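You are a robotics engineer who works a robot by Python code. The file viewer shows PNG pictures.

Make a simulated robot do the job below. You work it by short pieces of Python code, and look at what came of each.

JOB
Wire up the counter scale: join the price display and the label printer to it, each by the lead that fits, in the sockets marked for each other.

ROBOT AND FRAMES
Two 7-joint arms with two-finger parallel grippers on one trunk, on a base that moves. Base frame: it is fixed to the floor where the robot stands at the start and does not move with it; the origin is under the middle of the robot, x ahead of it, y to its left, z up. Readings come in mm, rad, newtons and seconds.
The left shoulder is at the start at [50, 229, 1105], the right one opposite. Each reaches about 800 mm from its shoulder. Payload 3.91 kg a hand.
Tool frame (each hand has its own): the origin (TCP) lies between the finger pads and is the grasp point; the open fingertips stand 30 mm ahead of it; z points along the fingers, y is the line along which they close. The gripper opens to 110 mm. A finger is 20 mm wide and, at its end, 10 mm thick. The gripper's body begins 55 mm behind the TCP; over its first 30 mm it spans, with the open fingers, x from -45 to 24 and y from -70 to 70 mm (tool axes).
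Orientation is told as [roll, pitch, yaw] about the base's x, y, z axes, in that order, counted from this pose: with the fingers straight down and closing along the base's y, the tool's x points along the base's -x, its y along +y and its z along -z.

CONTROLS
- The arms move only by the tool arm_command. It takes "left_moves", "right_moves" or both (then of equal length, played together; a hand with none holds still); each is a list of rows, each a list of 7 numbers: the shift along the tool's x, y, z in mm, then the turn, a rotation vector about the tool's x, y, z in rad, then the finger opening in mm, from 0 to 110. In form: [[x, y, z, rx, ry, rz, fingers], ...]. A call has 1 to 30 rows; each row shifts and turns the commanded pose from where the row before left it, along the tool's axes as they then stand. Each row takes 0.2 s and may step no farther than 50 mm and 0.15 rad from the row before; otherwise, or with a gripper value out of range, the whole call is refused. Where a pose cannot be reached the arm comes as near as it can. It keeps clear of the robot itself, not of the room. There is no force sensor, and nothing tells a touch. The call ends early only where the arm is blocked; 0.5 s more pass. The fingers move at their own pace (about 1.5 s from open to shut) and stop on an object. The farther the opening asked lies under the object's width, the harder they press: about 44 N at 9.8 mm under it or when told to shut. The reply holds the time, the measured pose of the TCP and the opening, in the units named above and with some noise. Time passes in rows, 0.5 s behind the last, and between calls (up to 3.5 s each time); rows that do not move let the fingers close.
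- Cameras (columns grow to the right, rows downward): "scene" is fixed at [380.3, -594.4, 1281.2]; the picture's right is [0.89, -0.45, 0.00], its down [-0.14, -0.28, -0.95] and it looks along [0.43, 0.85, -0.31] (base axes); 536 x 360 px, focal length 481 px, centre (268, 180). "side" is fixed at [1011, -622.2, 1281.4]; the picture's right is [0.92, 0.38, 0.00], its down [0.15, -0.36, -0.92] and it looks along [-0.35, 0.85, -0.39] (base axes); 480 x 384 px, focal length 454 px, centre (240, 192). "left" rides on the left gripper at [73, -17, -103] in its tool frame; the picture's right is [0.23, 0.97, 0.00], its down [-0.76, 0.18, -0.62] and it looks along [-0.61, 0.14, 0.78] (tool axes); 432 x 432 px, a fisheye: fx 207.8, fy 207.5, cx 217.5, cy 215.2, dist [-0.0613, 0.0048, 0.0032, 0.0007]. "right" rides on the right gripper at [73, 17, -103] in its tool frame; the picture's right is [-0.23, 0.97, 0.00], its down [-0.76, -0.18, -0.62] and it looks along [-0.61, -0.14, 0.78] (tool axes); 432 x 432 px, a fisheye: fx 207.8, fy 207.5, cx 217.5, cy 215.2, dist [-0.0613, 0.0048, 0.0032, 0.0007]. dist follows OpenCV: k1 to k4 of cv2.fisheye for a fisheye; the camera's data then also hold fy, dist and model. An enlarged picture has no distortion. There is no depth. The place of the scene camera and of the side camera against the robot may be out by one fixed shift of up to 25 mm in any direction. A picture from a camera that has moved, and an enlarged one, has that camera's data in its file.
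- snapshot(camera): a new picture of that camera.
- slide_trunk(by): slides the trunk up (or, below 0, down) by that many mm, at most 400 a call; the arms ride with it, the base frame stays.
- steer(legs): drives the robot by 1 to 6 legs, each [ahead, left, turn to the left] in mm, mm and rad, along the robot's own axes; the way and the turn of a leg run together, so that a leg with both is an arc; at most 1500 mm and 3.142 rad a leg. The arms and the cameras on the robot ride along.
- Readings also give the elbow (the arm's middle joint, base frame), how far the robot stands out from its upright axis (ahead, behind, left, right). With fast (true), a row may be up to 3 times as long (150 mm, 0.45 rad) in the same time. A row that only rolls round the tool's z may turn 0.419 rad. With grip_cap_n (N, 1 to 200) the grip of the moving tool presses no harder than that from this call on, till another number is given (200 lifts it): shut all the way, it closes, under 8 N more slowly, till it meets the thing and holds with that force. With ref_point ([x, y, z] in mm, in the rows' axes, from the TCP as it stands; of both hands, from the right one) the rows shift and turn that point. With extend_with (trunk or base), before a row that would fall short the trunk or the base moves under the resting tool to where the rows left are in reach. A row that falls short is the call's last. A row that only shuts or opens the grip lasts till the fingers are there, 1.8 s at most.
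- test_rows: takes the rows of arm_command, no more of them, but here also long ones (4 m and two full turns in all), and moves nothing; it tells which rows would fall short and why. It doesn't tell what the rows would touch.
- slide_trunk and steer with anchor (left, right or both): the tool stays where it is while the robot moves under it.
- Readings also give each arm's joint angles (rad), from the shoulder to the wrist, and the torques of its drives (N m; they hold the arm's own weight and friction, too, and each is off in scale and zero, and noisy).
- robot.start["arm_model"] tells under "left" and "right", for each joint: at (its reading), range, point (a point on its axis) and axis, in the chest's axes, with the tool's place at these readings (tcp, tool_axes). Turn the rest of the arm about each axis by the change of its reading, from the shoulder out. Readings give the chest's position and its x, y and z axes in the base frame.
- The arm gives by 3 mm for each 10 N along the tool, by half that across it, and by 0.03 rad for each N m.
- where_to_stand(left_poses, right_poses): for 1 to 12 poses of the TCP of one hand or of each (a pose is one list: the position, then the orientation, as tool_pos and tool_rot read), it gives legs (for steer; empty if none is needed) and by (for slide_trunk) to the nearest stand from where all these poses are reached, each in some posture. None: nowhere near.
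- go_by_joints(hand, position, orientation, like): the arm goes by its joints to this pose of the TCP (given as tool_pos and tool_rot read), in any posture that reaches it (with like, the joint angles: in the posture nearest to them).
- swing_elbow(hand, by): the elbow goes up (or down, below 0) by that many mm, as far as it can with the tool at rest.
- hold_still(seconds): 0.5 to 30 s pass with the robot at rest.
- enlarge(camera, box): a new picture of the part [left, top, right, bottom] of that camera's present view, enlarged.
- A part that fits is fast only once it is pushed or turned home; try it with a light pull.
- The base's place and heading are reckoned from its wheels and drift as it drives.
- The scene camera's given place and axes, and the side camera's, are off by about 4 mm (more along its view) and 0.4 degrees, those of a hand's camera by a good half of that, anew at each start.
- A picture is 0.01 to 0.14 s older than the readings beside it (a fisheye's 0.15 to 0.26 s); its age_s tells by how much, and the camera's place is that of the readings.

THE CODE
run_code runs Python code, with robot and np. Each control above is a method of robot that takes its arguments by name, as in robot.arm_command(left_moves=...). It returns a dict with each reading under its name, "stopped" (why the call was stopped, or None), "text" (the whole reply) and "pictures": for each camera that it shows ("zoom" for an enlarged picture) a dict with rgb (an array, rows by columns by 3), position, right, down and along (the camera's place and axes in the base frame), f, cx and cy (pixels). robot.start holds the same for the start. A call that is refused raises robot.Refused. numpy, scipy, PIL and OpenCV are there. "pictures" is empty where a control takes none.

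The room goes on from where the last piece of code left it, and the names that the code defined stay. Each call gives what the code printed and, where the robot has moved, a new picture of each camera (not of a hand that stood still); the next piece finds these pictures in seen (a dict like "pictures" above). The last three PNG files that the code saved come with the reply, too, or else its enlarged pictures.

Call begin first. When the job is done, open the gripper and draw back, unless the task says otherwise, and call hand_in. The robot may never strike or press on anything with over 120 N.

Request:
begin()

```text
The code runs in /workdir/runs/start0.
t: 0.0
left_tool_pos: [401.9, 426.3, 1138.6]
left_tool_rot: [0.001, 0.002, -0.001]
left_grip_width: 110.1
left_joint angles: [-0.23, 2.164, 0.443, 1.569, 2.154, -1.71, 0.244]
left_joint torques: [7.62, 7.98, 5.84, -3.15, -0.03, 0.03, -0.02]
left_elbow: [109.0, 482.1, 1277.4]
right_tool_pos: [414.7, 31.6, 1152.1]
right_tool_rot: [-0.001, 0.0, -0.001]
right_grip_width: 110.1
right_joint angles: [1.934, 0.072, -1.264, 1.312, -1.281, 1.969, -1.784]
right_joint torques: [15.23, 2.1, 6.02, -2.46, -0.03, -0.03, -0.04]
right_elbow: [339.7, -232.5, 1218.2]
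trunk travel left (down, up): [-325.0, 178.0]
robot x, y, heading: [1.0, 2.1, -0.001]
stands out: [460.0, 295.0, 549.0, 298.0]
chest position: [0.6, 0.3, 1104.6]
chest axes: [[1.0, 0.0, 0.0], [0.0, 1.0, 0.0], [0.0, 0.0, 1.0]]
at 0 s; pictures: scene, right, left, side
```

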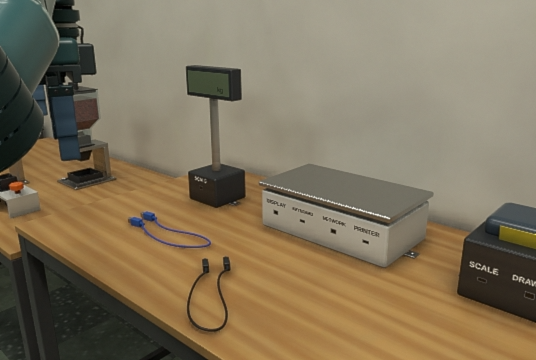

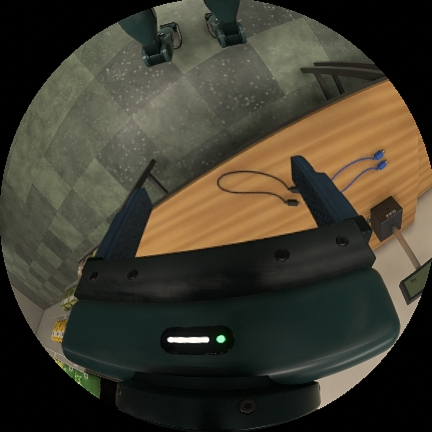

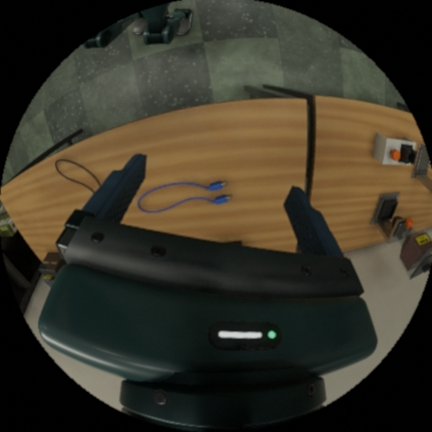

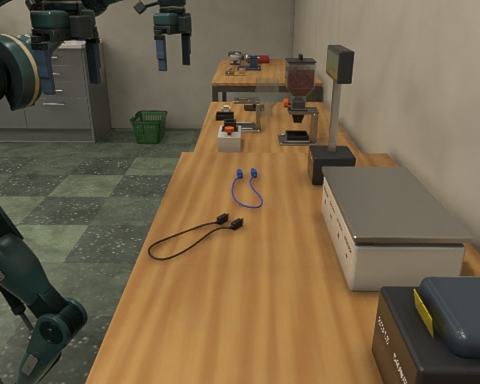

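```python
import json
print(robot.start.keys())
print(robot.start['arm_model'])
for k,v in robot.start['pictures'].items():
    print(k,{a:(b if a!='rgb' else b.shape) for a,b in v.items()})
from PIL import Image
def save(p,name,scale=1):
    im=Image.fromarray(p['rgb'] if isinstance(p,dict) else p)
    if scale!=1: im=im.resize((int(im.width*scale),int(im.height*scale)),Image.LANCZOS)
    im.save(name)
r=robot.enlarge(camera='scene',box=[250,160,450,280]); print(r['text']); z1=r['pictures']['zoom']; save(z1,'a.png')
r=robot.enlarge(camera='scene',box=[436,200,536,330]); z2=r['pictures']['zoom']; save(z2,'b.png')
r=robot.enlarge(camera='scene',box=[170,150,270,220]); z3=r['pictures']['zoom']; save(z3,'c.png')
print({a:(b if a!='rgb' else b.shape) for a,b in z1.items()})
```

```text
dict_keys(['stopped', 'text', 't', 'left_tool_pos', 'left_tool_rot', 'left_grip_width', 'left_joint angles', 'left_joint torques', 'left_elbow', 'right_tool_pos', 'right_tool_rot', 'right_grip_width', 'right_joint angles', 'right_joint torques', 'right_elbow', 'trunk travel left (down, up)', 'robot x, y, heading', 'stands out', 'chest position', 'chest axes', 'pictures', 'arm_model'])
{'left': {'at': [-0.23108, 2.16508, 0.44296, 1.56923, 2.15321, -1.71077, 0.24382], 'range': [[-1.15192, 2.96706], [-0.40143, 2.56563], [-2.56563, 2.56563], [0.03491, 2.51327], [-2.86234, 2.86234], [-2.00713, 2.00713], [-3.00197, 3.00197]], 'point': [[50.0, 164.6, 0.0], [50.0, 229.0, 0.0], [61.9, 306.1, 50.7], [109.0, 481.1, 171.7], [203.8, 474.7, 196.0], [399.8, 426.0, 224.5], [399.8, 426.0, 169.5]], 'axis': [[0.0, -1.0, 0.0], [0.9734, 0.0, -0.229], [-0.1282, -0.8286, -0.545], [0.2458, 0.5058, -0.8269], [-0.961, 0.2387, -0.1397], [-0.2411, -0.9705, -0.0001], [-0.0002, 0.0, 1.0]], 'slides': [False, False, False,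 False, False, False, False], 'tcp': [399.8, 426.0, 34.5], 'tool_axes': [[-1.0, -0.0003, -0.0002], [-0.0003, 1.0, 0.0], [0.0002, 0.0, -1.0]]}, 'right': {'at': [1.93348, 0.07173, -1.26292, 1.31266, -1.28072, 1.96891, -1.78425], 'range': [[-1.15192, 2.96706], [-0.40143, 2.56563], [-2.56563, 2.56563], [0.03491, 2.51327], [-2.86234, 2.86234], [-2.00713, 2.00713], [-3.00197, 3.00197]], 'point': [[50.0, -164.6, 0.0], [50.0, -229.0, 0.0], [136.7, -235.7, 32.9], [338.2, -232.2, 115.9], [375.3, -152.0, 158.4], [415.2, 31.8, 237.5], [415.2, 31.8, 182.5]], 'axis': [[0.0, -1.0, 0.0], [0.3548, 0.0, -0.9349], [0.9325, -0.0717, 0.3539], [-0.3584, -0.3023, 0.8833], [0.1958, 0.9007, 0.3878], [-0.9772, 0.2125, -0.0001], [0.0001, 0.0002, -1.0]], 'slides': [False, False, False, False, False, False, False], 'tcp': [415.2, 31.8, 47.5], 'tool_axes': [[-1.0, 0.0006, -0.0001], [0.0006, 1.0, 0.0002], [0.0001, 0.0002, -1.0]]}}
scene {'position': array([ 380.3, -594.4, 1281.2]), 'right': array([ 0.8939, -0.4482,  0.    ]), 'down': array([-0.1389, -0.277 , -0.9508]), 'along': array([ 0.4261,  0.8499, -0.3099]), 'f': 481.2, 'cx': 268.0, 'cy': 180.0, 'age_s': 0.108, 'rgb': (360, 536, 3)}
right {'position': array([ 341.1,   50.3, 1253.5]), 'right': array([0.2286, 0.9735, 0.001 ]), 'down': array([ 0.761 , -0.1794,  0.6233]), 'along': array([ 0.607 , -0.1418, -0.7819]), 'f': 207.8, 'cx': 217.5, 'cy': 215.2, 'fy': 207.5, 'dist': array([-0.0613,  0.0048,  0.0032,  0.0007]), 'model': 'fisheye', 'age_s': 0.2, 'rgb': (432, 432, 3)}
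left {'position': array([ 326. ,  408.7, 1243.4]), 'right': array([-2.273e-01,  9.738e-01,  9.000e-04]), 'down': array([0.762 , 0.1773, 0.6229]), 'along': array([ 0.6063,  0.1423, -0.7823]), 'f': 207.8, 'cx': 217.5, 'cy': 215.2, 'fy': 207.5, 'dist': array([-0.0613,  0.0048,  0.0032,  0.0007]), 'model': 'fisheye', 'age_s': 0.172, 'rgb': (432, 432, 3)}
side {'position': array([1011. , -622.2, 1281.4]), 'right': array([0.9248, 0.3806, 0.    ]), 'down': array([ 0.1487, -0.3614, -0.9205]), 'along': array([-0.3503,  0.8512, -0.3908]), 'f': 454.3, 'cx': 240.0, 'cy': 192.0, 'age_s': 0.123, 'rgb': (384, 480, 3)}
2.68 times; it has an f, cx and cy of its own
{'position': array([ 380.3, -594.4, 1281.2]), 'right': array([ 0.8939, -0.4482,  0.    ]), 'down': array([-0.1389, -0.277 , -0.9508]), 'along': array([ 0.4261,  0.8499, -0.3099]), 'f': 1289.7, 'cx': 48.2, 'cy': 72.8, 'age_s': 0.108, 'rgb': (360, 536, 3)}
at 0 s; pictures: a.png, b.png, c.png
```

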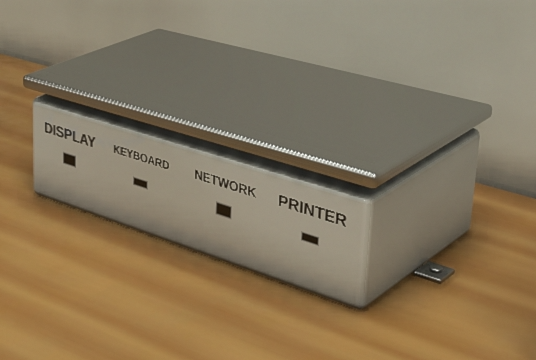

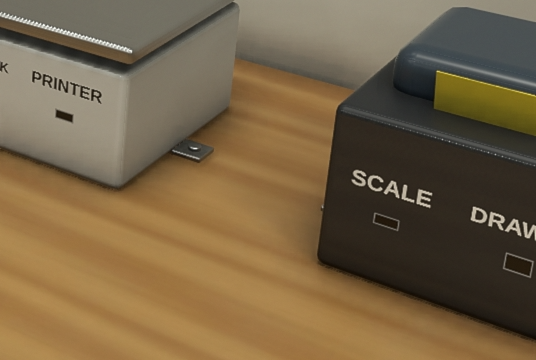

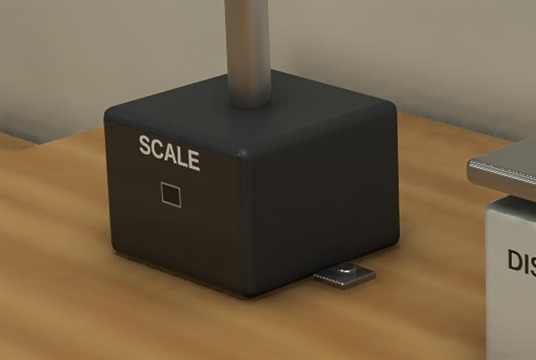

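```python
r=robot.enlarge(camera='scene',box=[115,195,175,235]); z4=r['pictures']['zoom']; save(z4,'a.png')
r=robot.enlarge(camera='scene',box=[185,245,245,285]); z5=r['pictures']['zoom']; save(z5,'b.png')
r=robot.enlarge(camera='side',box=[200,160,280,240]); z6=r['pictures']['zoom']; save(z6,'c.png')
```

```text
at 0 s; pictures: a.png, b.png, c.png
```

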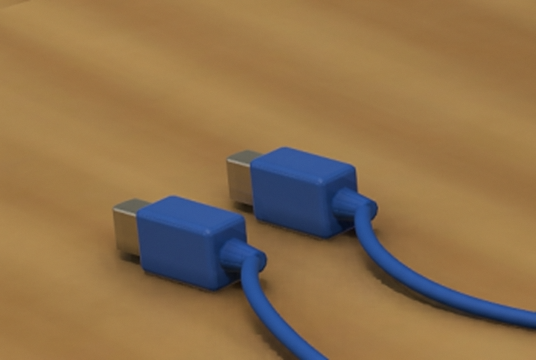

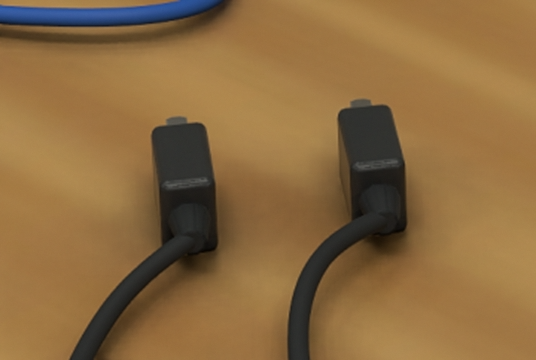

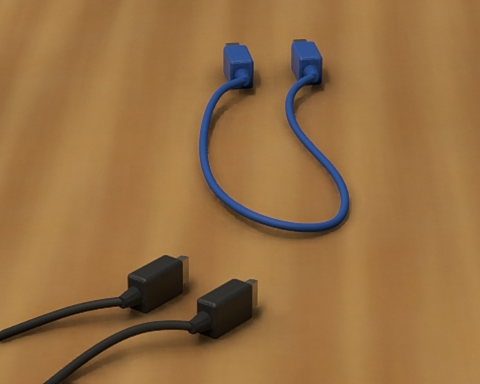

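```python
import cv2
from scipy.spatial.transform import Rotation as Rot
np.set_printoptions(precision=2,suppress=True,linewidth=160)
R0=np.diag([-1.,1,-1])
def rpy2R(r): return Rot.from_euler('xyz',r).as_matrix()@R0
def R2rpy(R): return Rot.from_matrix(R@R0.T).as_euler('xyz')
def camR(p):
    M=np.stack([p['right'],p['down'],p['along']],1)
    U,_,Vt=np.linalg.svd(M); return U@Vt
def ray(p,u,v):
    if p.get('model')=='fisheye':
        K=np.array([[p['f'],0,p['cx']],[0,p['fy'],p['cy']],[0,0,1.]])
        x=(u-p['cx'])/p['f']; y=(v-p['cy'])/p['fy']; td=np.hypot(x,y); th=td; k=p['dist']
        for _ in range(20):
            th=td/(1+k[0]*th**2+k[1]*th**4+k[2]*th**6+k[3]*th**8)
        d=np.array([np.sin(th)*x/max(td,1e-9),np.sin(th)*y/max(td,1e-9),np.cos(th)])
    else:
        d=np.array([(u-p['cx'])/p['f'],(v-p['cy'])/p.get('fy',p['f']),1.])
    d=camR(p)@d
    return np.array(p['position'],float),d/np.linalg.norm(d)
def proj(p,X):
    X=np.atleast_2d(X); c=(X-p['position'])@camR(p)
    if p.get('model')=='fisheye':
        r=np.hypot(c[:,0],c[:,1]); th=np.arctan2(r,c[:,2]); k=p['dist']
        td=th*(1+k[0]*th**2+k[1]*th**4+k[2]*th**6+k[3]*th**8)
        return np.stack([p['cx']+p['f']*td*c[:,0]/r,p['cy']+p['fy']*td*c[:,1]/r],1).squeeze()
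    return np.stack([p['cx']+p['f']*c[:,0]/c[:,2],p['cy']+p.get('fy',p['f'])*c[:,1]/c[:,2]],1).squeeze()
def tri(*rays):
    A=np.zeros((3,3));b=np.zeros(3)
    for o,d in rays:
        M=np.eye(3)-np.outer(d,d);A+=M;b+=M@o
    X=np.linalg.solve(A,b)
    return X,np.array([np.linalg.norm(np.cross(X-o,d)) for o,d in rays])
def onz(r,z):
    o,d=r; return o+d*(z-o[2])/d[2]
def onplane(r,P,n):
    o,d=r; return o+d*np.dot(P-o,n)/np.dot(d,n)
S=robot.start['pictures']
print('blue1',tri(ray(z4,185,235),ray(z6,238,60)))
print('blue2',tri(ray(z4,300,187),ray(z6,307,56)))
print('blk1',tri(ray(z5,183,180),ray(z6,156,283)))
print('blk2',tri(ray(z5,370,163),ray(z6,226,307)))
print('scale corner',tri(ray(z1,365,309),ray(S['side'],350,291)))
print('disp corner',tri(ray(z3,247,299),ray(S['side'],312,185)))
print('blue1 L',tri(ray(S['left'],216,186),ray(S['right'],378,154)))
print('blue2 L',tri(ray(S['left'],220,200),ray(S['right'],381,165)))
print('blk2 R',onz(ray(S['right'],292,203),850))
r=robot.enlarge(camera='left',box=[190,160,250,220]); zl=r['pictures']['zoom']; save(zl,'a.png')
r=robot.enlarge(camera='right',box=[260,160,320,220]); zr=r['pictures']['zoom']; save(zr,'b.png')
r=robot.enlarge(camera='side',box=[300,140,480,384]); zs=r['pictures']['zoom']; save(zs,'c.png')
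print({a:(b if a!='rgb' else b.shape) for a,b in zl.items()})
```

```text
blue1 (array([566.7 , 455.19, 846.64]), array([1.94, 1.94]))
blue2 (array([601.03, 475.35, 846.62]), array([1.59, 1.59]))
blk1 (array([639.15, 183.22, 845.02]), array([3.28, 3.28]))
blk2 (array([677.54, 173.41, 844.75]), array([3.1, 3.1]))
scale corner (array([940.71,  26.52, 841.36]), array([3.04, 3.04]))
disp corner (array([766.85, 465.92, 838.25]), array([3.42, 3.42]))
blue1 L (array([565.24, 461.54, 824.08]), array([1.34, 1.34]))
blue2 L (array([600.72, 479.58, 826.39]), array([0.92, 0.92]))
blk2 R [659.04 167.31 850.  ]
{'position': array([ 326. ,  408.7, 1243.4]), 'right': array([-0.23,  0.97,  0.  ]), 'down': array([0.76, 0.18, 0.62]), 'along': array([ 0.61,  0.14, -0.78]), 'f': 1440.8, 'cx': 197.2, 'cy': 398.4, 'age_s': 0.172, 'rgb': (432, 432, 3)}
at 0 s; pictures: a.png, b.png, c.png
```

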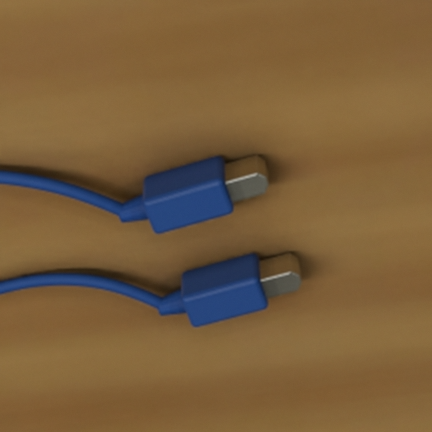

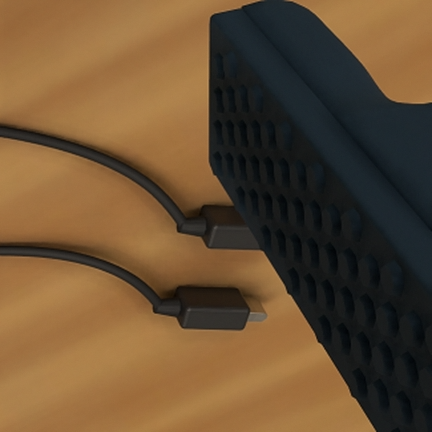

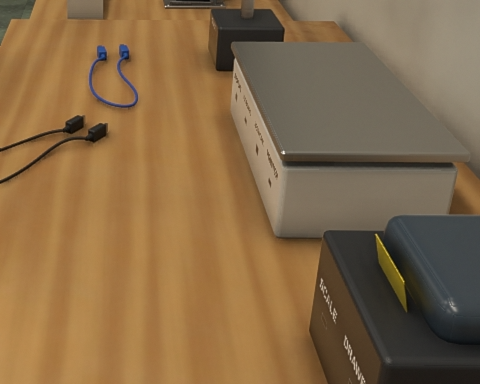

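```python
print('PRINTER',tri(ray(z1,310,238),ray(zs,270,183)))
print('NETWORK',tri(ray(z1,223,210),ray(zs,257,150)))
print('KEYB',tri(ray(z1,140,183),ray(zs,245,121)))
print('DISPLAY',tri(ray(z1,69,160),ray(zs,236,97)))
print('prn SCALE',tri(ray(z2,386,221),ray(zs,326,327)))
print('prn corner top',tri(ray(z2,338,106),ray(zs,325,233)))
zt=838
for nm,p,uv in [('edge s1',S['side'],(86,383)),('edge s2',S['side'],(181,153)),('edge c1',S['scene'],(14,226)),('edge c2',S['scene'],(207,359)),('scale fl',z1,(35,195)),('scale fr',z1,(365,309)),('scale br',z1,(470,231)),('disp fl',z3,(112,251)),('disp fr',z3,(247,299)),('disp br',z3,(399,245)),('prn fl',z2,(319,262)),('prn f2',z2,(535,336)),('wall',S['side'],(392,154))]:
    print(nm,onz(ray(p,*uv),zt))
for nm,p,uv in [('edge L1',S['left'],(305,98)),('edge L2',S['left'],(200,104)),('edge L3',S['left'],(80,141)),('edge R',S['right'],(250,148)),('edge R2',S['right'],(380,83))]:
    print(nm,onz(ray(p,*uv),817))
```

```text
PRINTER (array([923.78,  70.34, 880.08]), array([3.85, 3.85]))
NETWORK (array([896.01, 139.68, 879.93]), array([3.61, 3.61]))
KEYB (array([866.42, 212.02, 879.91]), array([3.79, 3.79]))
DISPLAY (array([839.21, 281.24, 879.82]), array([3.41, 3.41]))
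prn SCALE (array([1005.3 , -131.02,  878.25]), array([5.26, 5.26]))
prn corner top (array([992.95, -95.58, 941.34]), array([4.24, 4.24]))
edge s1 [ 668.23 -297.1   838.  ]
edge s2 [323.84 562.21 838.  ]
edge c1 [315.05 577.85 838.  ]
edge c2 [554.72 -57.6  838.  ]
scale fl [827.76 323.38 838.  ]
scale fr [948.27  36.58 838.  ]
scale br [1109.19  101.14  838.  ]
disp fl [731.74 570.4  838.  ]
disp fr [769.87 475.47 838.  ]
disp br [867.79 512.23 838.  ]
prn fl [996.21 -92.54 838.  ]
prn f2 [1044.21 -203.73  838.  ]
wall [935.63 803.16 838.  ]
edge L1 [306.01 594.23 817.  ]
edge L2 [386.19 387.08 817.  ]
edge L3 [502.86  96.71 817.  ]
edge R [509.96  85.44 817.  ]
edge R2 [356.12 471.02 817.  ]
at 0 s; pictures: none, as the robot has not moved
```

```python
r=robot.steer(legs=[[0,0,0.381],[120,0,0]]); print(r['text'])
```

```text
t: 2.7
left_tool_pos: [323.1, 590.4, 1138.5]
left_tool_rot: [0.001, 0.0, 0.384]
left_grip_width: 110.1
left_joint angles: [-0.23, 2.166, 0.443, 1.569, 2.154, -1.71, 0.244]
left_joint torques: [7.6, 7.61, 5.86, -3.19, -0.04, 0.04, -0.05]
left_elbow: [30.6, 528.3, 1274.3]
right_tool_pos: [485.1, 232.0, 1152.4]
right_tool_rot: [0.0, -0.002, 0.385]
right_grip_width: 110.1
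right_joint angles: [1.934, 0.072, -1.264, 1.312, -1.281, 1.969, -1.784]
right_joint torques: [15.65, 2.31, 5.85, -2.24, -0.05, -0.02, -0.1]
right_elbow: [512.6, -43.3, 1220.5]
trunk travel left (down, up): [-325.0, 178.0]
robot x, y, heading: [112.4, 43.7, 0.386]
stands out: [460.0, 295.0, 549.0, 298.0]
chest position: [112.1, 45.2, 1105.7]
chest axes: [[0.9272, 0.3747, -0.0003], [-0.3747, 0.9272, 0.0], [0.0003, 0.0001, 1.0]]
at 3 s; pictures: scene, right, left, side
```

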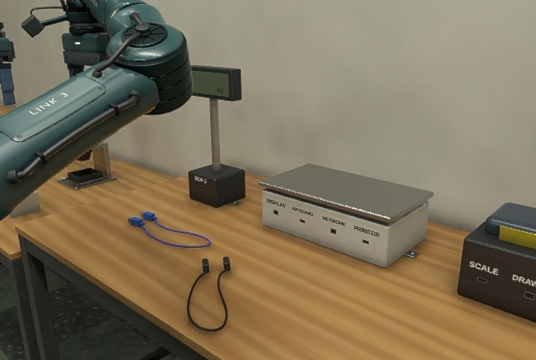

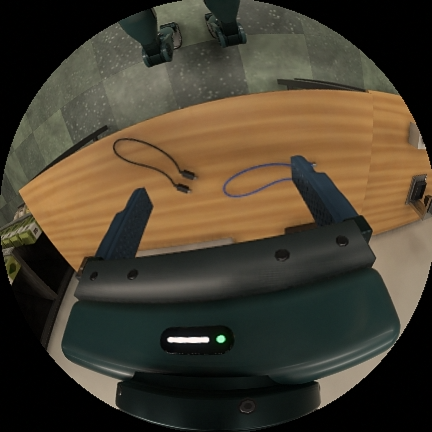

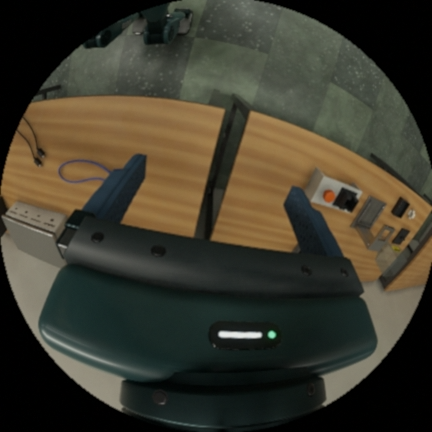

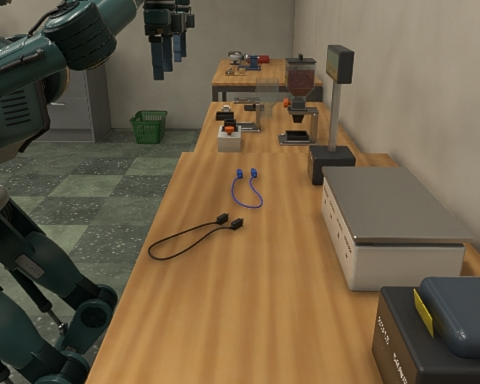

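```python
H=0.381
RB=Rot.from_euler('z',H).as_matrix()   # bench->base
def W(p): return RB@np.array(p,float)
def Bn(p): return RB.T@np.array(p,float)
def Rt(yaw=0,pitch=0,roll=0):
    # bench-relative; degrees. pitch>0: fingers lean forward; roll about the (yawed) horizontal forward axis
    return RB@Rot.from_euler('z',yaw,degrees=True).as_matrix()@Rot.from_euler('x',roll,degrees=True).as_matrix()@Rot.from_euler('y',-pitch,degrees=True).as_matrix()@R0
last=r
G={'left':110,'right':110}
def upd(r):
    global last
    if 'left_tool_pos' in r: last=r
    if r.get('stopped'): print('STOPPED:',r['stopped'])
    return r
def pose(h): return np.array(last[h+'_tool_pos'],float),rpy2R(last[h+'_tool_rot'])
def mkrows(p0,Ra,p1,Rb,g,step=40,astep=0.12,n=None):
    rv=Rot.from_matrix(Ra.T@Rb).as_rotvec()
    if n is None: n=int(max(1,np.ceil(np.linalg.norm(p1-p0)/step),np.ceil(np.linalg.norm(rv)/astep)))
    rows=[];R=Ra.copy();dR=Rot.from_rotvec(rv/n).as_matrix()
    for i in range(n):
        rows.append([*map(float,R.T@((p1-p0)/n)),*map(float,rv/n),float(g)]);R=R@dR
    return rows
def st(h=None):
    for hh in ([h] if h else ['left','right']):
        p,R=pose(hh); Rb=RB.T@R
        print(hh,'B',Bn(p),'z',Rb[:,2],'y',Rb[:,1],'grip',last[hh+'_grip_width'],'elbow',Bn(last[hh+'_elbow']),'q',np.array(last[hh+'_joint angles']))
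def path(h,wps,g=None,step=40,astep=0.12):
    p,R=pose(h);rows=[]
    for q,Rq in wps:
        q=W(q) if q is not None else p; Rq=R if Rq is None else Rq
        rows+=mkrows(p,R,q,Rq,G[h] if g is None else g,step,astep);p,R=q,Rq
    return rows
def test(h,wps):
    rows=path(h,wps,step=1000,astep=3)
    t=robot.test_rows(**{h+'_moves':rows}); print(t['text']); return t
def go(h,q=None,R=None,g=None,step=40,astep=0.12,wps=None,**kw):
    if g is not None: G[h]=g
    rows=path(h,wps or [(q,R)],None,step,astep)
    for i in range(0,len(rows),30):
        r=upd(robot.arm_command(**{h+'_moves':rows[i:i+30]},**kw))
        if r.get('stopped'): break
    return r
print(Bn(tri(ray(seen['right'],157,50),ray(seen['side'],93,318))[0]),tri(ray(seen['right'],157,50),ray(seen['side'],93,318))[1])
print(Bn(tri(ray(seen['right'],228,35),ray(seen['side'],100,303))[0]),tri(ray(seen['right'],228,35),ray(seen['side'],100,303))[1])
st()
print(Rt(0,30)[:,2])
test('right',[([700,-160,1000],Rt(0,30))])
test('right',[([700,-160,1000],Rt(0,30)),([800,-160,900],Rt(0,40))])
test('left',[([720,210,950],Rt(0,10))])
test('left',[([720,210,950],Rt(0,10)),([800,206,900],Rt(0,40))])
```

```text
[329.49 -94.67 598.88] [25.57 25.57]
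[288.4  130.52 469.53] [2.04 2.04]
left B [ 519.47  427.92 1138.5 ] z [-0.  0. -1.] y [-0.  1.  0.] grip 110.1 elbow [ 224.85  479.04 1274.3 ] q [-0.23  2.17  0.44  1.57  2.15 -1.71  0.24]
right B [ 536.58   34.98 1152.4 ] z [ 0.  0. -1.] y [-0.  1. -0.] grip 110.1 elbow [ 459.74 -230.8  1220.5 ] q [ 1.93  0.07 -1.26  1.31 -1.28  1.97 -1.78]
[ 0.46  0.19 -0.87]
every row is in reach
every row is in reach
left hand would fall short: row 1 (row 1: joint 1, 2 at its end (1 is at the shoulder); short by 31.0 mm and 0.017 rad; another posture of the arm reaches the last pose; with extend_with the robot looks for a place from which the rows are in reach)
left hand would fall short: row 1, 2 (row 1: joint 1, 2 at its end (1 is at the shoulder); short by 31.0 mm and 0.017 rad; another posture of the arm reaches the last pose; with extend_with the robot looks for a place from which the rows are in reach)
at 3 s; pictures: scene, side
```

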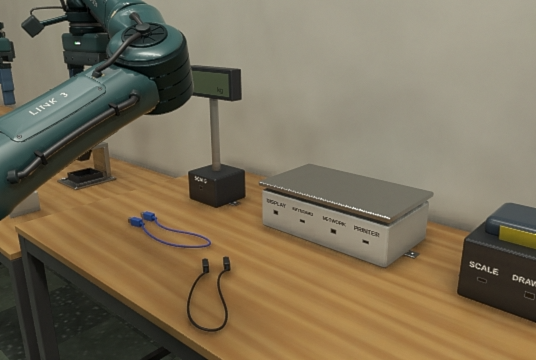

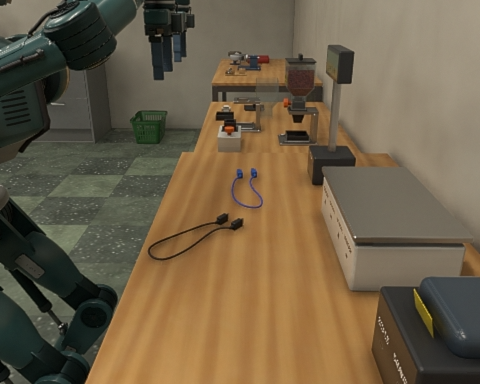

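```python
from scipy.optimize import least_squares
AM=robot.start['arm_model']
def chest():
    return np.array(last['chest position']),np.array(last['chest axes']).T
def fk(h,q,C=None):
    m=AM[h]; R=np.eye(3);t=np.zeros(3);pts=[]
    for i in range(7):
        P=np.array(m['point'][i]);ax=np.array(m['axis'][i]);ax=ax/np.linalg.norm(ax)
        pts.append(R@P+t)
        Ri=Rot.from_rotvec(ax*(q[i]-m['at'][i])).as_matrix()
        t=R@(P-Ri@P)+t;R=R@Ri
    cp,cR=C or chest()
    return cp+cR@(R@np.array(m['tcp'])+t),cR@R@np.array(m['tool_axes']).T,[cp+cR@x for x in pts]
for h in ['left','right']:
    p,R,pts=fk(h,last[h+'_joint angles']);print(p,pose(h)[0],Rot.from_matrix(R.T@pose(h)[1]).as_rotvec(),pts[3],last[h+'_elbow'])
def ik(h,pB,R,q0,C=None,wq=1.0):
    rg=np.array(AM[h]['range']);mid=rg.mean(1);half=(rg[:,1]-rg[:,0])/2;p=W(pB)
    def f(q):
        pp,RR,_=fk(h,q,C)
        return np.r_[(pp-p),300*Rot.from_matrix(R.T@RR).as_rotvec(),wq*((q-mid)/half)**3]
    s=least_squares(f,np.clip(q0,rg[:,0]+.01,rg[:,1]-.01),bounds=(rg[:,0],rg[:,1]),max_nfev=80)
    return s.x,np.linalg.norm(s.fun[:6]),np.min(np.minimum(s.x-rg[:,0],rg[:,1]-s.x))
def iks(h,pB,R,C=None,n=10):
    rg=np.array(AM[h]['range']);rs=np.random.RandomState(0);out=[]
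    for i in range(n):
        q,e,mg=ik(h,pB,R,rs.uniform(rg[:,0],rg[:,1])*0.7,C)
        if e<2 and not any(np.abs(q-o).max()<0.3 for o in out):
            out.append(q);print(h,q,'margin %.2f'%mg,'elbow',Bn(fk(h,q,C)[2][3]))
    return out
import time;t0=time.time()
C=(W([220,0,1105]),RB)
iks('left',[850,206,875],Rt(0,30),C);print()
iks('left',[700,214,850],Rt(80,30),C);print()
iks('right',[850,-278,875],Rt(0,30),C);print(time.time()-t0)
```

```text
[ 323.4   589.82 1140.68] [ 323.1  590.4 1138.5] [-0.  0.  0.] [  32.89  531.93 1277.66] [30.6, 528.3, 1274.3]
[ 485.57  230.16 1153.05] [ 485.1  232.  1152.4] [-0. -0. -0.] [ 512.7   -43.45 1221.63] [512.6, -43.3, 1220.5]
left [ 1.04  0.54 -0.93  1.41  0.74 -1.4   0.65] margin 0.61 elbow [513.37 373.56 976.98]
left [ 0.81 -0.38  0.42  1.41  2.68  1.54  2.82] margin 0.02 elbow [493.46 120.61 918.36]
left [ 1.54  0.64 -1.73  1.41 -1.99  1.04 -2.22] margin 0.78 elbow [ 530.15  398.37 1092.68]
left [ 0.79  0.2  -0.33  1.41  0.27 -1.6   0.28] margin 0.40 elbow [499.17 284.95 902.85]

left [ 0.5  -0.34 -0.03  1.68 -0.92 -2.01  1.09] margin 0.00 elbow [427.   125.21 857.82]
left [ 1.63  0.53 -1.94  1.68  1.3  -1.67  2.57] margin 0.34 elbow [ 547.2   368.93 1114.91]
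left [ 0.5  -0.34 -0.03  1.68  2.22  2.01 -2.05] margin 0.00 elbow [426.98 125.19 857.82]
left [ 1.72  0.49 -2.06  1.68 -1.77  1.58 -0.55] margin 0.42 elbow [ 549.77  360.18 1137.23]

right [ 1.01  0.67 -0.87  1.4   0.82 -1.34  0.52] margin 0.67 elbow [ 490.83 -409.62  982.06]
right [ 0.92 -0.36  0.68  1.4   2.62  1.52  2.59] margin 0.04 elbow [ 513.21 -130.38  938.79]
right [ 1.96 -0.36  2.47  1.4   1.55  0.62  2.04] margin 0.04 elbow [ 548.6  -131.72 1202.08]
right [ 1.51  0.78 -1.69  1.4  -1.94  1.   -2.39] margin 0.61 elbow [ 502.85 -434.03 1089.22]
right [ 0.82  0.45 -0.43  1.4   0.52 -1.52  0.3 ] margin 0.49 elbow [ 488.45 -356.77  924.84]
4.744611978530884
at 3 s; pictures: none, as the robot has not moved
```

```python
def gj(h,pB,R,like):
    q,e,mg=ik(h,pB,R,like); print('ik',q,e,mg)
    r=upd(robot.go_by_joints(hand=h,position=list(map(float,W(pB))),orientation=list(map(float,R2rpy(R))),like=list(map(float,q))))
    st(h); return r
r=gj('left',[560,280,1080],Rt(0,20),[1.04,.54,-.93,1.41,.74,-1.4,.65]);print(r['text'])
```

```text
ik [ 2.04  1.12 -1.61  2.    1.65 -1.61  0.89] 0.0019491770488323146 0.39374214955901365
left B [ 559.54  278.94 1079.9 ] z [ 0.34 -0.   -0.94] y [-0.  1. -0.] grip 110.1 elbow [ 315.19  500.16 1165.8 ] q [ 1.95  1.11 -1.5   2.    1.63 -1.66  0.89]
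t: 7.5
left_tool_pos: [415.7, 467.0, 1079.9]
left_tool_rot: [-0.001, -0.345, 0.382]
left_grip_width: 110.1
left_joint angles: [1.951, 1.112, -1.503, 2.002, 1.627, -1.655, 0.892]
left_joint torques: [8.92, -3.08, 6.49, -1.77, -0.27, 0.26, -0.07]
left_elbow: [106.6, 581.5, 1165.8]
right_tool_pos: [485.4, 232.0, 1152.5]
right_tool_rot: [0.0, -0.002, 0.385]
right_grip_width: 110.1
right_joint angles: [1.93, 0.073, -1.262, 1.316, -1.283, 1.967, -1.782]
right_joint torques: [15.12, 2.36, 6.05, -2.31, -0.02, -0.03, -0.04]
right_elbow: [514.1, -41.7, 1218.0]
trunk travel left (down, up): [-325.0, 178.0]
robot x, y, heading: [112.9, 43.9, 0.386]
stands out: [462.0, 295.0, 561.0, 298.0]
chest position: [112.4, 45.5, 1106.6]
chest axes: [[0.9271, 0.3747, 0.0001], [-0.3747, 0.9271, 0.0], [-0.0001, 0.0, 1.0]]
at 7 s; pictures: scene, left, side
```

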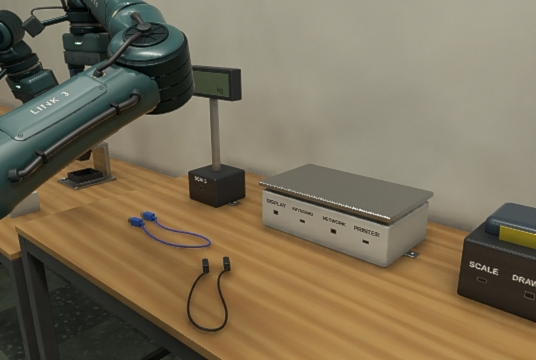

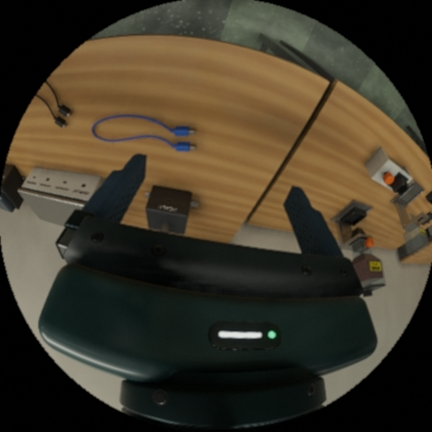

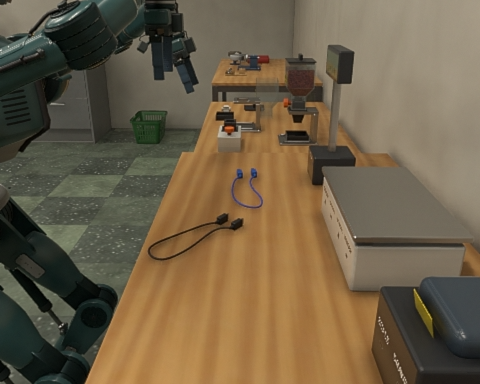

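```python
r=gj('right',[560,-150,1080],Rt(0,20),[1.5,.9,-1.3,1.8,1.3,-1.5,.6])
r=upd(robot.steer(legs=[[110,0,0]]));print(r['text']);st()
```

```text
ik [ 2.1   0.76 -1.68  1.99  1.7  -1.54  1.23] 0.0014618255644682405 0.4712489765344776
right B [ 559.91 -150.17 1079.7 ] z [ 0.34  0.   -0.94] y [-0.  1.  0.] grip 110.1 elbow [ 387.32 -427.48 1212.4 ] q [ 2.03  0.76 -1.6   1.99  1.66 -1.58  1.23]
t: 14.7
left_tool_pos: [516.7, 507.5, 1080.5]
left_tool_rot: [0.001, -0.349, 0.38]
left_grip_width: 110.1
left_joint angles: [1.976, 1.115, -1.531, 2.005, 1.632, -1.641, 0.892]
left_joint torques: [9.32, -3.5, 6.36, -1.89, -0.3, 0.28, -0.05]
left_elbow: [203.0, 620.8, 1170.1]
right_tool_pos: [675.2, 109.2, 1080.1]
right_tool_rot: [0.001, -0.35, 0.38]
right_grip_width: 110.1
right_joint angles: [2.032, 0.759, -1.597, 1.991, 1.663, -1.583, 1.232]
right_joint torques: [12.64, 0.05, 6.14, -3.76, -0.27, 0.11, -0.04]
right_elbow: [613.9, -212.9, 1211.4]
trunk travel left (down, up): [-327.0, 176.0]
robot x, y, heading: [208.3, 84.7, 0.382]
stands out: [462.0, 295.0, 562.0, 487.0]
chest position: [212.2, 85.7, 1106.5]
chest axes: [[0.9278, 0.3731, -0.0006], [-0.3731, 0.9278, 0.0], [0.0005, 0.0002, 1.0]]
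left B [ 668.36  278.97 1080.5 ] z [ 0.34  0.   -0.94] y [0. 1. 0.] grip 110.1 elbow [ 419.29  500.8  1170.1 ] q [ 1.98  1.11 -1.53  2.    1.63 -1.64  0.89]
right B [ 667.39 -149.7  1080.1 ] z [ 0.34  0.   -0.94] y [0. 1. 0.] grip 110.1 elbow [ 490.71 -425.91 1211.4 ] q [ 2.03  0.76 -1.6   1.99  1.66 -1.58  1.23]
at 15 s; pictures: scene, right, left, side
```

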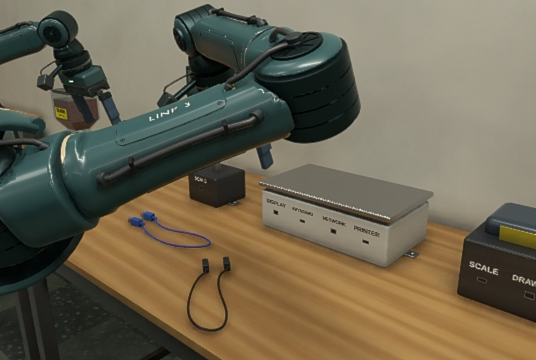

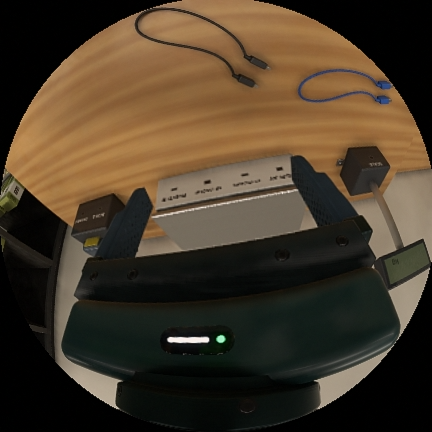

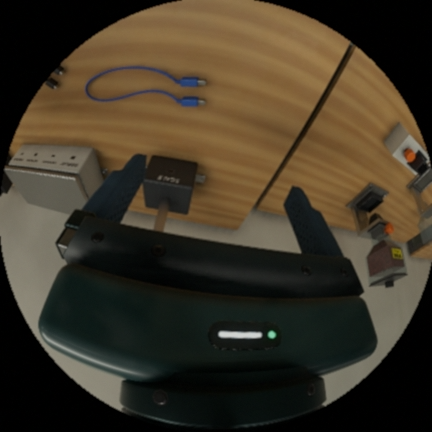

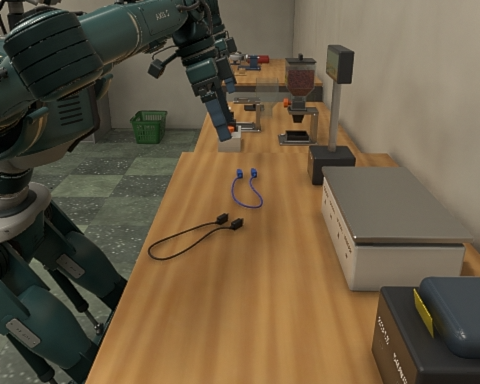

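```python
def look(cam,XB,half=18,name=None,rot=None,p=None):
    if p is None: p=robot.snapshot(camera=cam)['pictures'][cam]
    u,v=proj(p,W(XB)); hgt,wid=p['rgb'].shape[:2]
    hx=half*wid/hgt
    u=np.clip(u,hx,wid-hx);v=np.clip(v,half,hgt-half)
    z=robot.enlarge(camera=cam,box=[int(round(u-hx)),int(round(v-half)),int(round(u+hx)),int(round(v+half))])['pictures']['zoom']
    z=dict(z)
    if rot is None: rot=cam in('left','right')
    if rot:
        z['rgb']=z['rgb'][::-1,::-1].copy(); z['right']=-z['right'];z['down']=-z['down']
        z['cx']=z['rgb'].shape[1]-CO-z['cx'];z['cy']=z['rgb'].shape[0]-CO-z['cy']
    if cam in('left','right'): z['tool']=pose(cam); z['cam']=cam
    if name: save(z,name,2 if cam in('left','right') else 1.5)
    return z
CO=0
r=go('left',[720,215,960],Rt(0,5))
r=go('right',[700,-80,960],Rt(0,5));st()
A1=look('left',[718,217,826],40,'a.png');A2=look('right',[677,-80,826],40,'b.png')
```

```text
left B [721.09 215.09 959.2 ] z [ 0.09  0.   -1.  ] y [-0.  1.  0.] grip 110.1 elbow [ 508.32  441.22 1144.6 ] q [ 1.73  0.81 -1.66  1.72  1.61 -1.53  0.92]
right B [701.41 -79.84 959.5 ] z [ 0.09 -0.   -1.  ] y [0. 1. 0.] grip 110.1 elbow [ 558.34 -353.36 1162.1 ] q [ 1.77  0.48 -1.71  1.7   1.66 -1.48  1.22]
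at 17 s; pictures: scene, right, left, side, a.png, b.png
```

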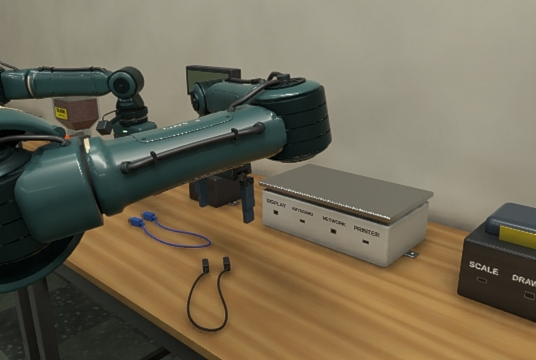

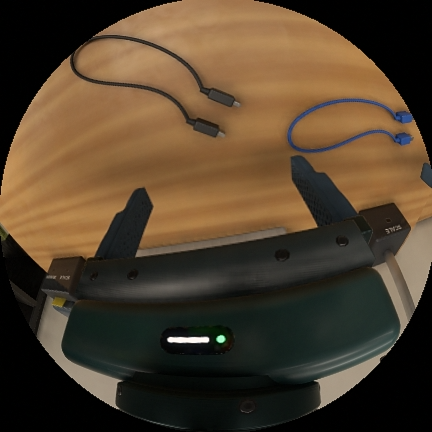

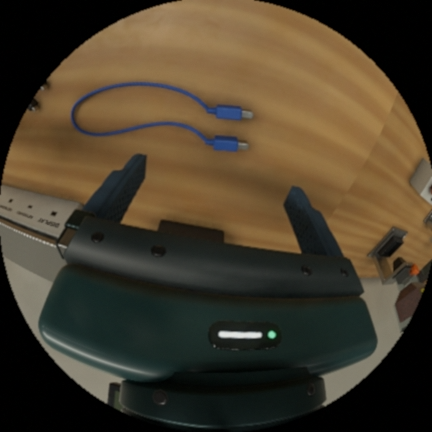

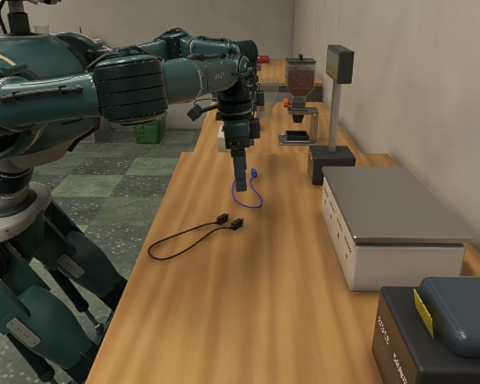

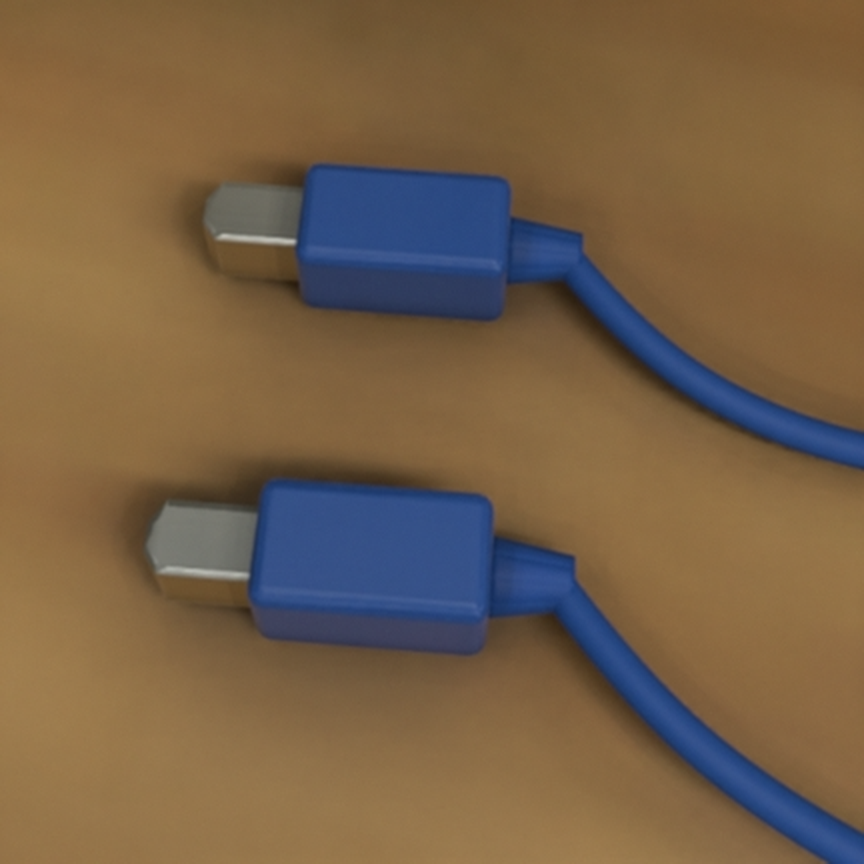

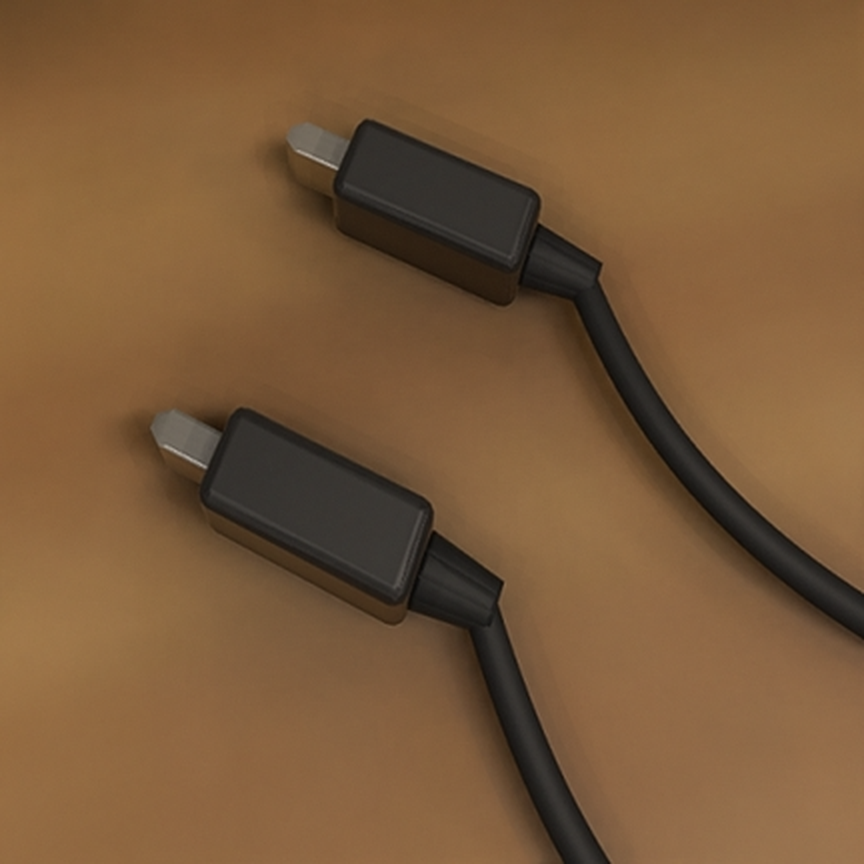

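```python
r=go('left',[800,206,905],Rt(0,45))
r=go('right',[800,-278,905],Rt(0,45));st()
Sd1=look('left',[888,206,860],30,'a.png');Sp1=look('right',[883,-278,860],30,'b.png')
```

```text
left B [800.65 206.38 905.2 ] z [ 0.7  -0.   -0.71] y [ 0.01  1.   -0.  ] grip 110.1 elbow [ 498.39  450.05 1099.3 ] q [ 1.56  0.85 -1.76  1.88  0.73 -1.06  1.31]
right B [ 798.37 -279.09  903.3 ] z [ 0.7   0.   -0.71] y [-0.  1. -0.] grip 110.1 elbow [ 458.56 -482.51 1110.5 ] q [ 1.62  1.03 -1.85  1.87  0.8  -0.9   1.18]
at 21 s; pictures: scene, right, left, side, a.png, b.png
```

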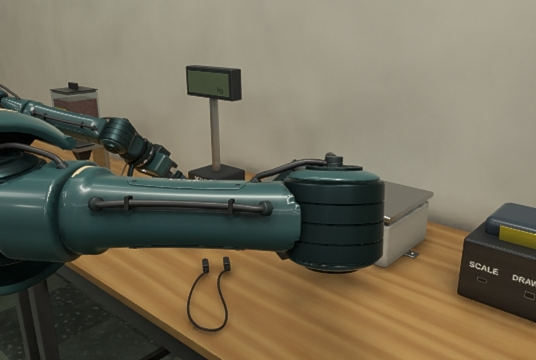

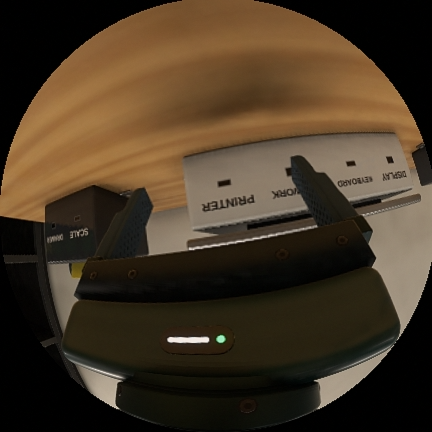

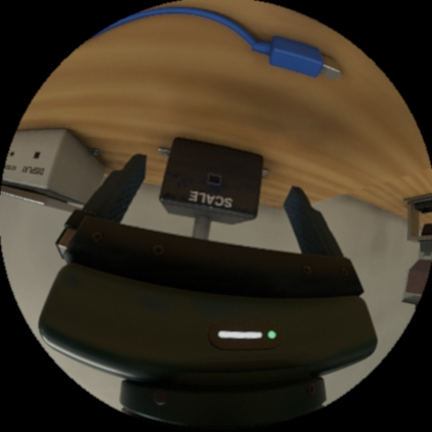

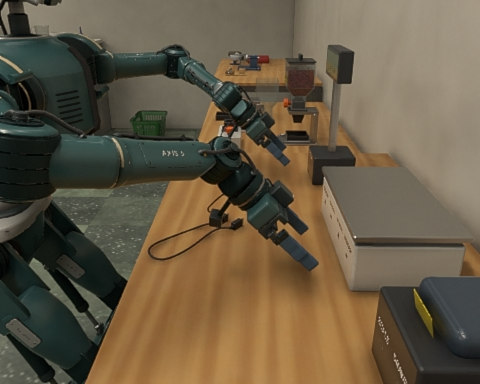

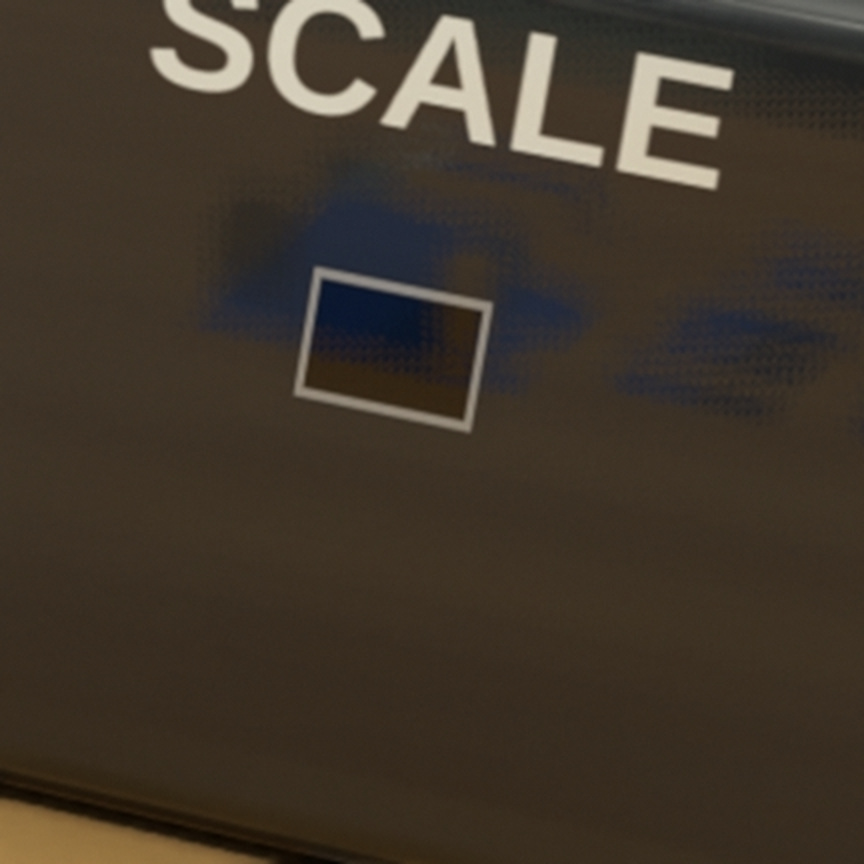

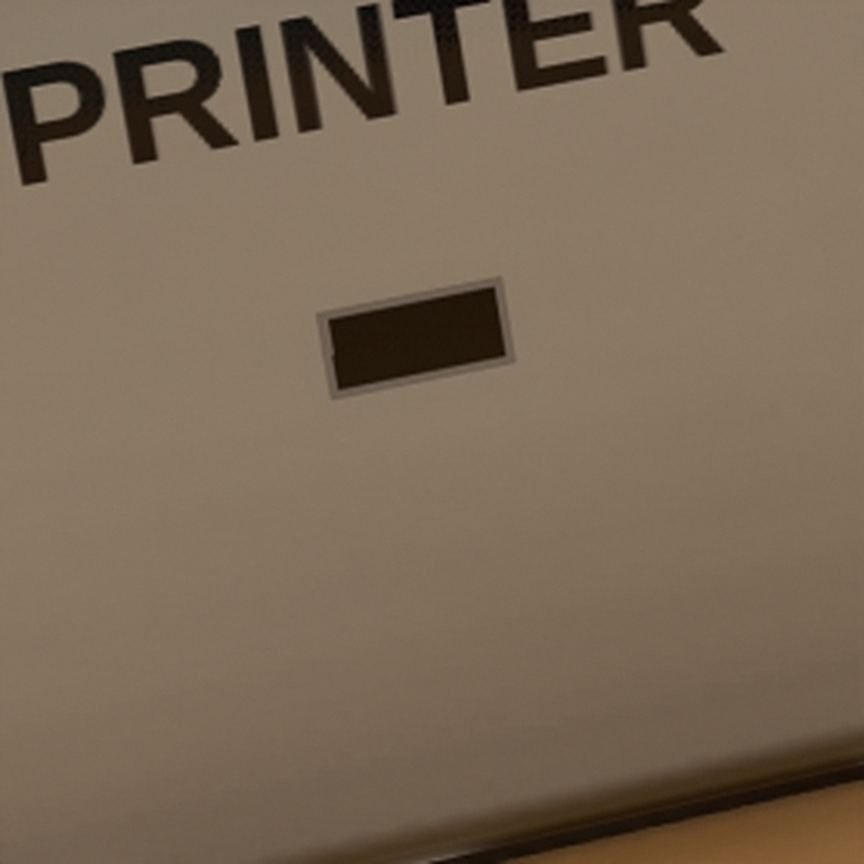

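```python
from scipy.ndimage import map_coordinates,gaussian_filter
from PIL import ImageDraw
def samp(img,P):
    P=np.asarray(P); return map_coordinates(img,[P[...,1]-.5,P[...,0]-.5],order=1,mode='nearest')
def sockpts(c,w,h,yaw=0):
    u=np.array([-np.sin(yaw),np.cos(yaw),0]);z=np.array([0,0,1.])
    return np.array([W(np.array(c)+sy*w/2*u+sz*h/2*z) for sy,sz in[(1,1),(-1,1),(-1,-1),(1,-1)]])
def fit_quad(z,c0,search=70,sides=(0,1,2,3)):
    g=gaussian_filter(np.log(z['rgb'].astype(float).mean(2)+25),0.7)
    c=np.array(c0,float); cen=c.mean(0)
    def side(c,i,n=24):
        a,b=c[i],c[(i+1)%4];t=np.linspace(.12,.88,n)[:,None];P=a+(b-a)*t;d=(b-a)/np.linalg.norm(b-a);nn=np.array([d[1],-d[0]])
        if nn@(a-c.mean(0))<0: nn=-nn
        return P,nn
    if search:
        best=(-1e9,)
        D=np.stack(np.meshgrid(np.arange(-search,search+1,1.),np.arange(-search,search+1,1.)),-1).reshape(-1,1,2)
        for s in (0.92,0.96,1,1.04,1.08):
            cc=cen+(c-cen)*s; sc=[]
            for i in sides:
                P,nn=side(cc,i,8); sc.append((samp(g,D+P+1.5*nn)-samp(g,D+P-1.5*nn)).mean(1))
            sc=np.array(sc); sc=sc.mean(0)+sc.min(0);k=sc.argmax()
            if sc[k]>best[0]: best=(sc[k],cc+D[k])
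        c=best[1]
    for it,rng in enumerate((4,2)):
        L=[]
        for i in range(4):
            P,nn=side(c,i); s=np.arange(-rng,rng+.01,.1)
            Q=P[:,None]+s[None,:,None]*nn
            gl=gaussian_filter(z['rgb'].astype(float).mean(2),0.7)
            gr=samp(gl,Q+.6*nn)-samp(gl,Q-.6*nn); E=P+s[gr.argmax(1)][:,None]*nn
            vx,vy,x0,y0=cv2.fitLine(E.astype(np.float32),cv2.DIST_HUBER,0.3,.01,.01).ravel()
            L.append(np.cross([x0,y0,1],[x0+vx,y0+vy,1]))
        c=np.array([(lambda x:x[:2]/x[2])(np.cross(L[i-1],L[i])) for i in range(4)])
    return c
def draw(z,polys=(),pts=(),sc=2):
    im=Image.fromarray(z['rgb']).resize((int(z['rgb'].shape[1]*sc),int(z['rgb'].shape[0]*sc)),Image.BICUBIC);d=ImageDraw.Draw(im)
    for P,col in polys:
        P=np.asarray(P)*sc; d.line([tuple(x) for x in P]+[tuple(P[0])],fill=col,width=1)
    for P,col in pts:
        for x,y in np.atleast_2d(P)*sc: d.ellipse([x-1.5,y-1.5,x+1.5,y+1.5],fill=col)
    return im
def mont(ims,name,cols=3):
    w=max(i.width for i in ims);h=max(i.height for i in ims);rows=(len(ims)+cols-1)//cols
    M=Image.new('RGB',(w*min(cols,len(ims)),h*rows))
    for k,i in enumerate(ims): M.paste(i,((k%cols)*w,(k//cols)*h))
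    M.save(name)
SK={'disp':dict(c=[889,206,859],w=11.5,h=8.7),'sD':dict(c=[883,-51,859],w=11.5,h=8.7),'sP':dict(c=[883,-278,859],w=11.8,h=5.1),'prn':dict(c=[884,-495,859],w=11.8,h=5.1)}
OBS=[]
def sockobs(cam,k,half=30,search=70):
    s=SK[k]; z=look(cam,s['c'],half)
    c=fit_quad(z,proj(z,sockpts(s['c'],s['w'],s['h'])),search)
    o=dict(cam=cam,k=k,z=z,c=c);OBS.append(o);return o
ims=[]
for cam,k in[('left','disp'),('right','sP')]:
    o=sockobs(cam,k);ims.append(draw(o['z'],[(o['c'],'red')],sc=1))
    X=np.array([Bn(onplane(ray(o['z'],*c),W(SK[k]['c']),W([1,0,0]))) for c in o['c']]);print(X)
mont(ims,'a.png')
B1=look('left',[735,222,826],50,'b.png')
for i in range(4):
    r=robot.snapshot(camera='left');p=r['pictures']['left'];print(r.keys() if i==0 else '',p['position'],p['along']*100)
```

```text
[[889.   216.11 868.28]
 [889.   203.01 868.28]
 [889.   203.02 859.2 ]
 [889.   216.15 859.21]]
[[ 883.   -271.58  869.3 ]
 [ 883.   -284.37  869.28]
 [ 883.   -284.38  863.75]
 [ 883.   -271.22  863.74]]
dict_keys(['stopped', 'text', 'taken', 'pictures']) [556.1 426.5 928.8] [ 86.11  49.26 -12.56]
 [556.1 426.5 928.8] [ 86.11  49.26 -12.56]
 [556.1 426.5 928.8] [ 86.11  49.26 -12.56]
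 [556.1 426.5 928.8] [ 86.11  49.26 -12.56]
at 21 s; pictures: a.png, b.png
```

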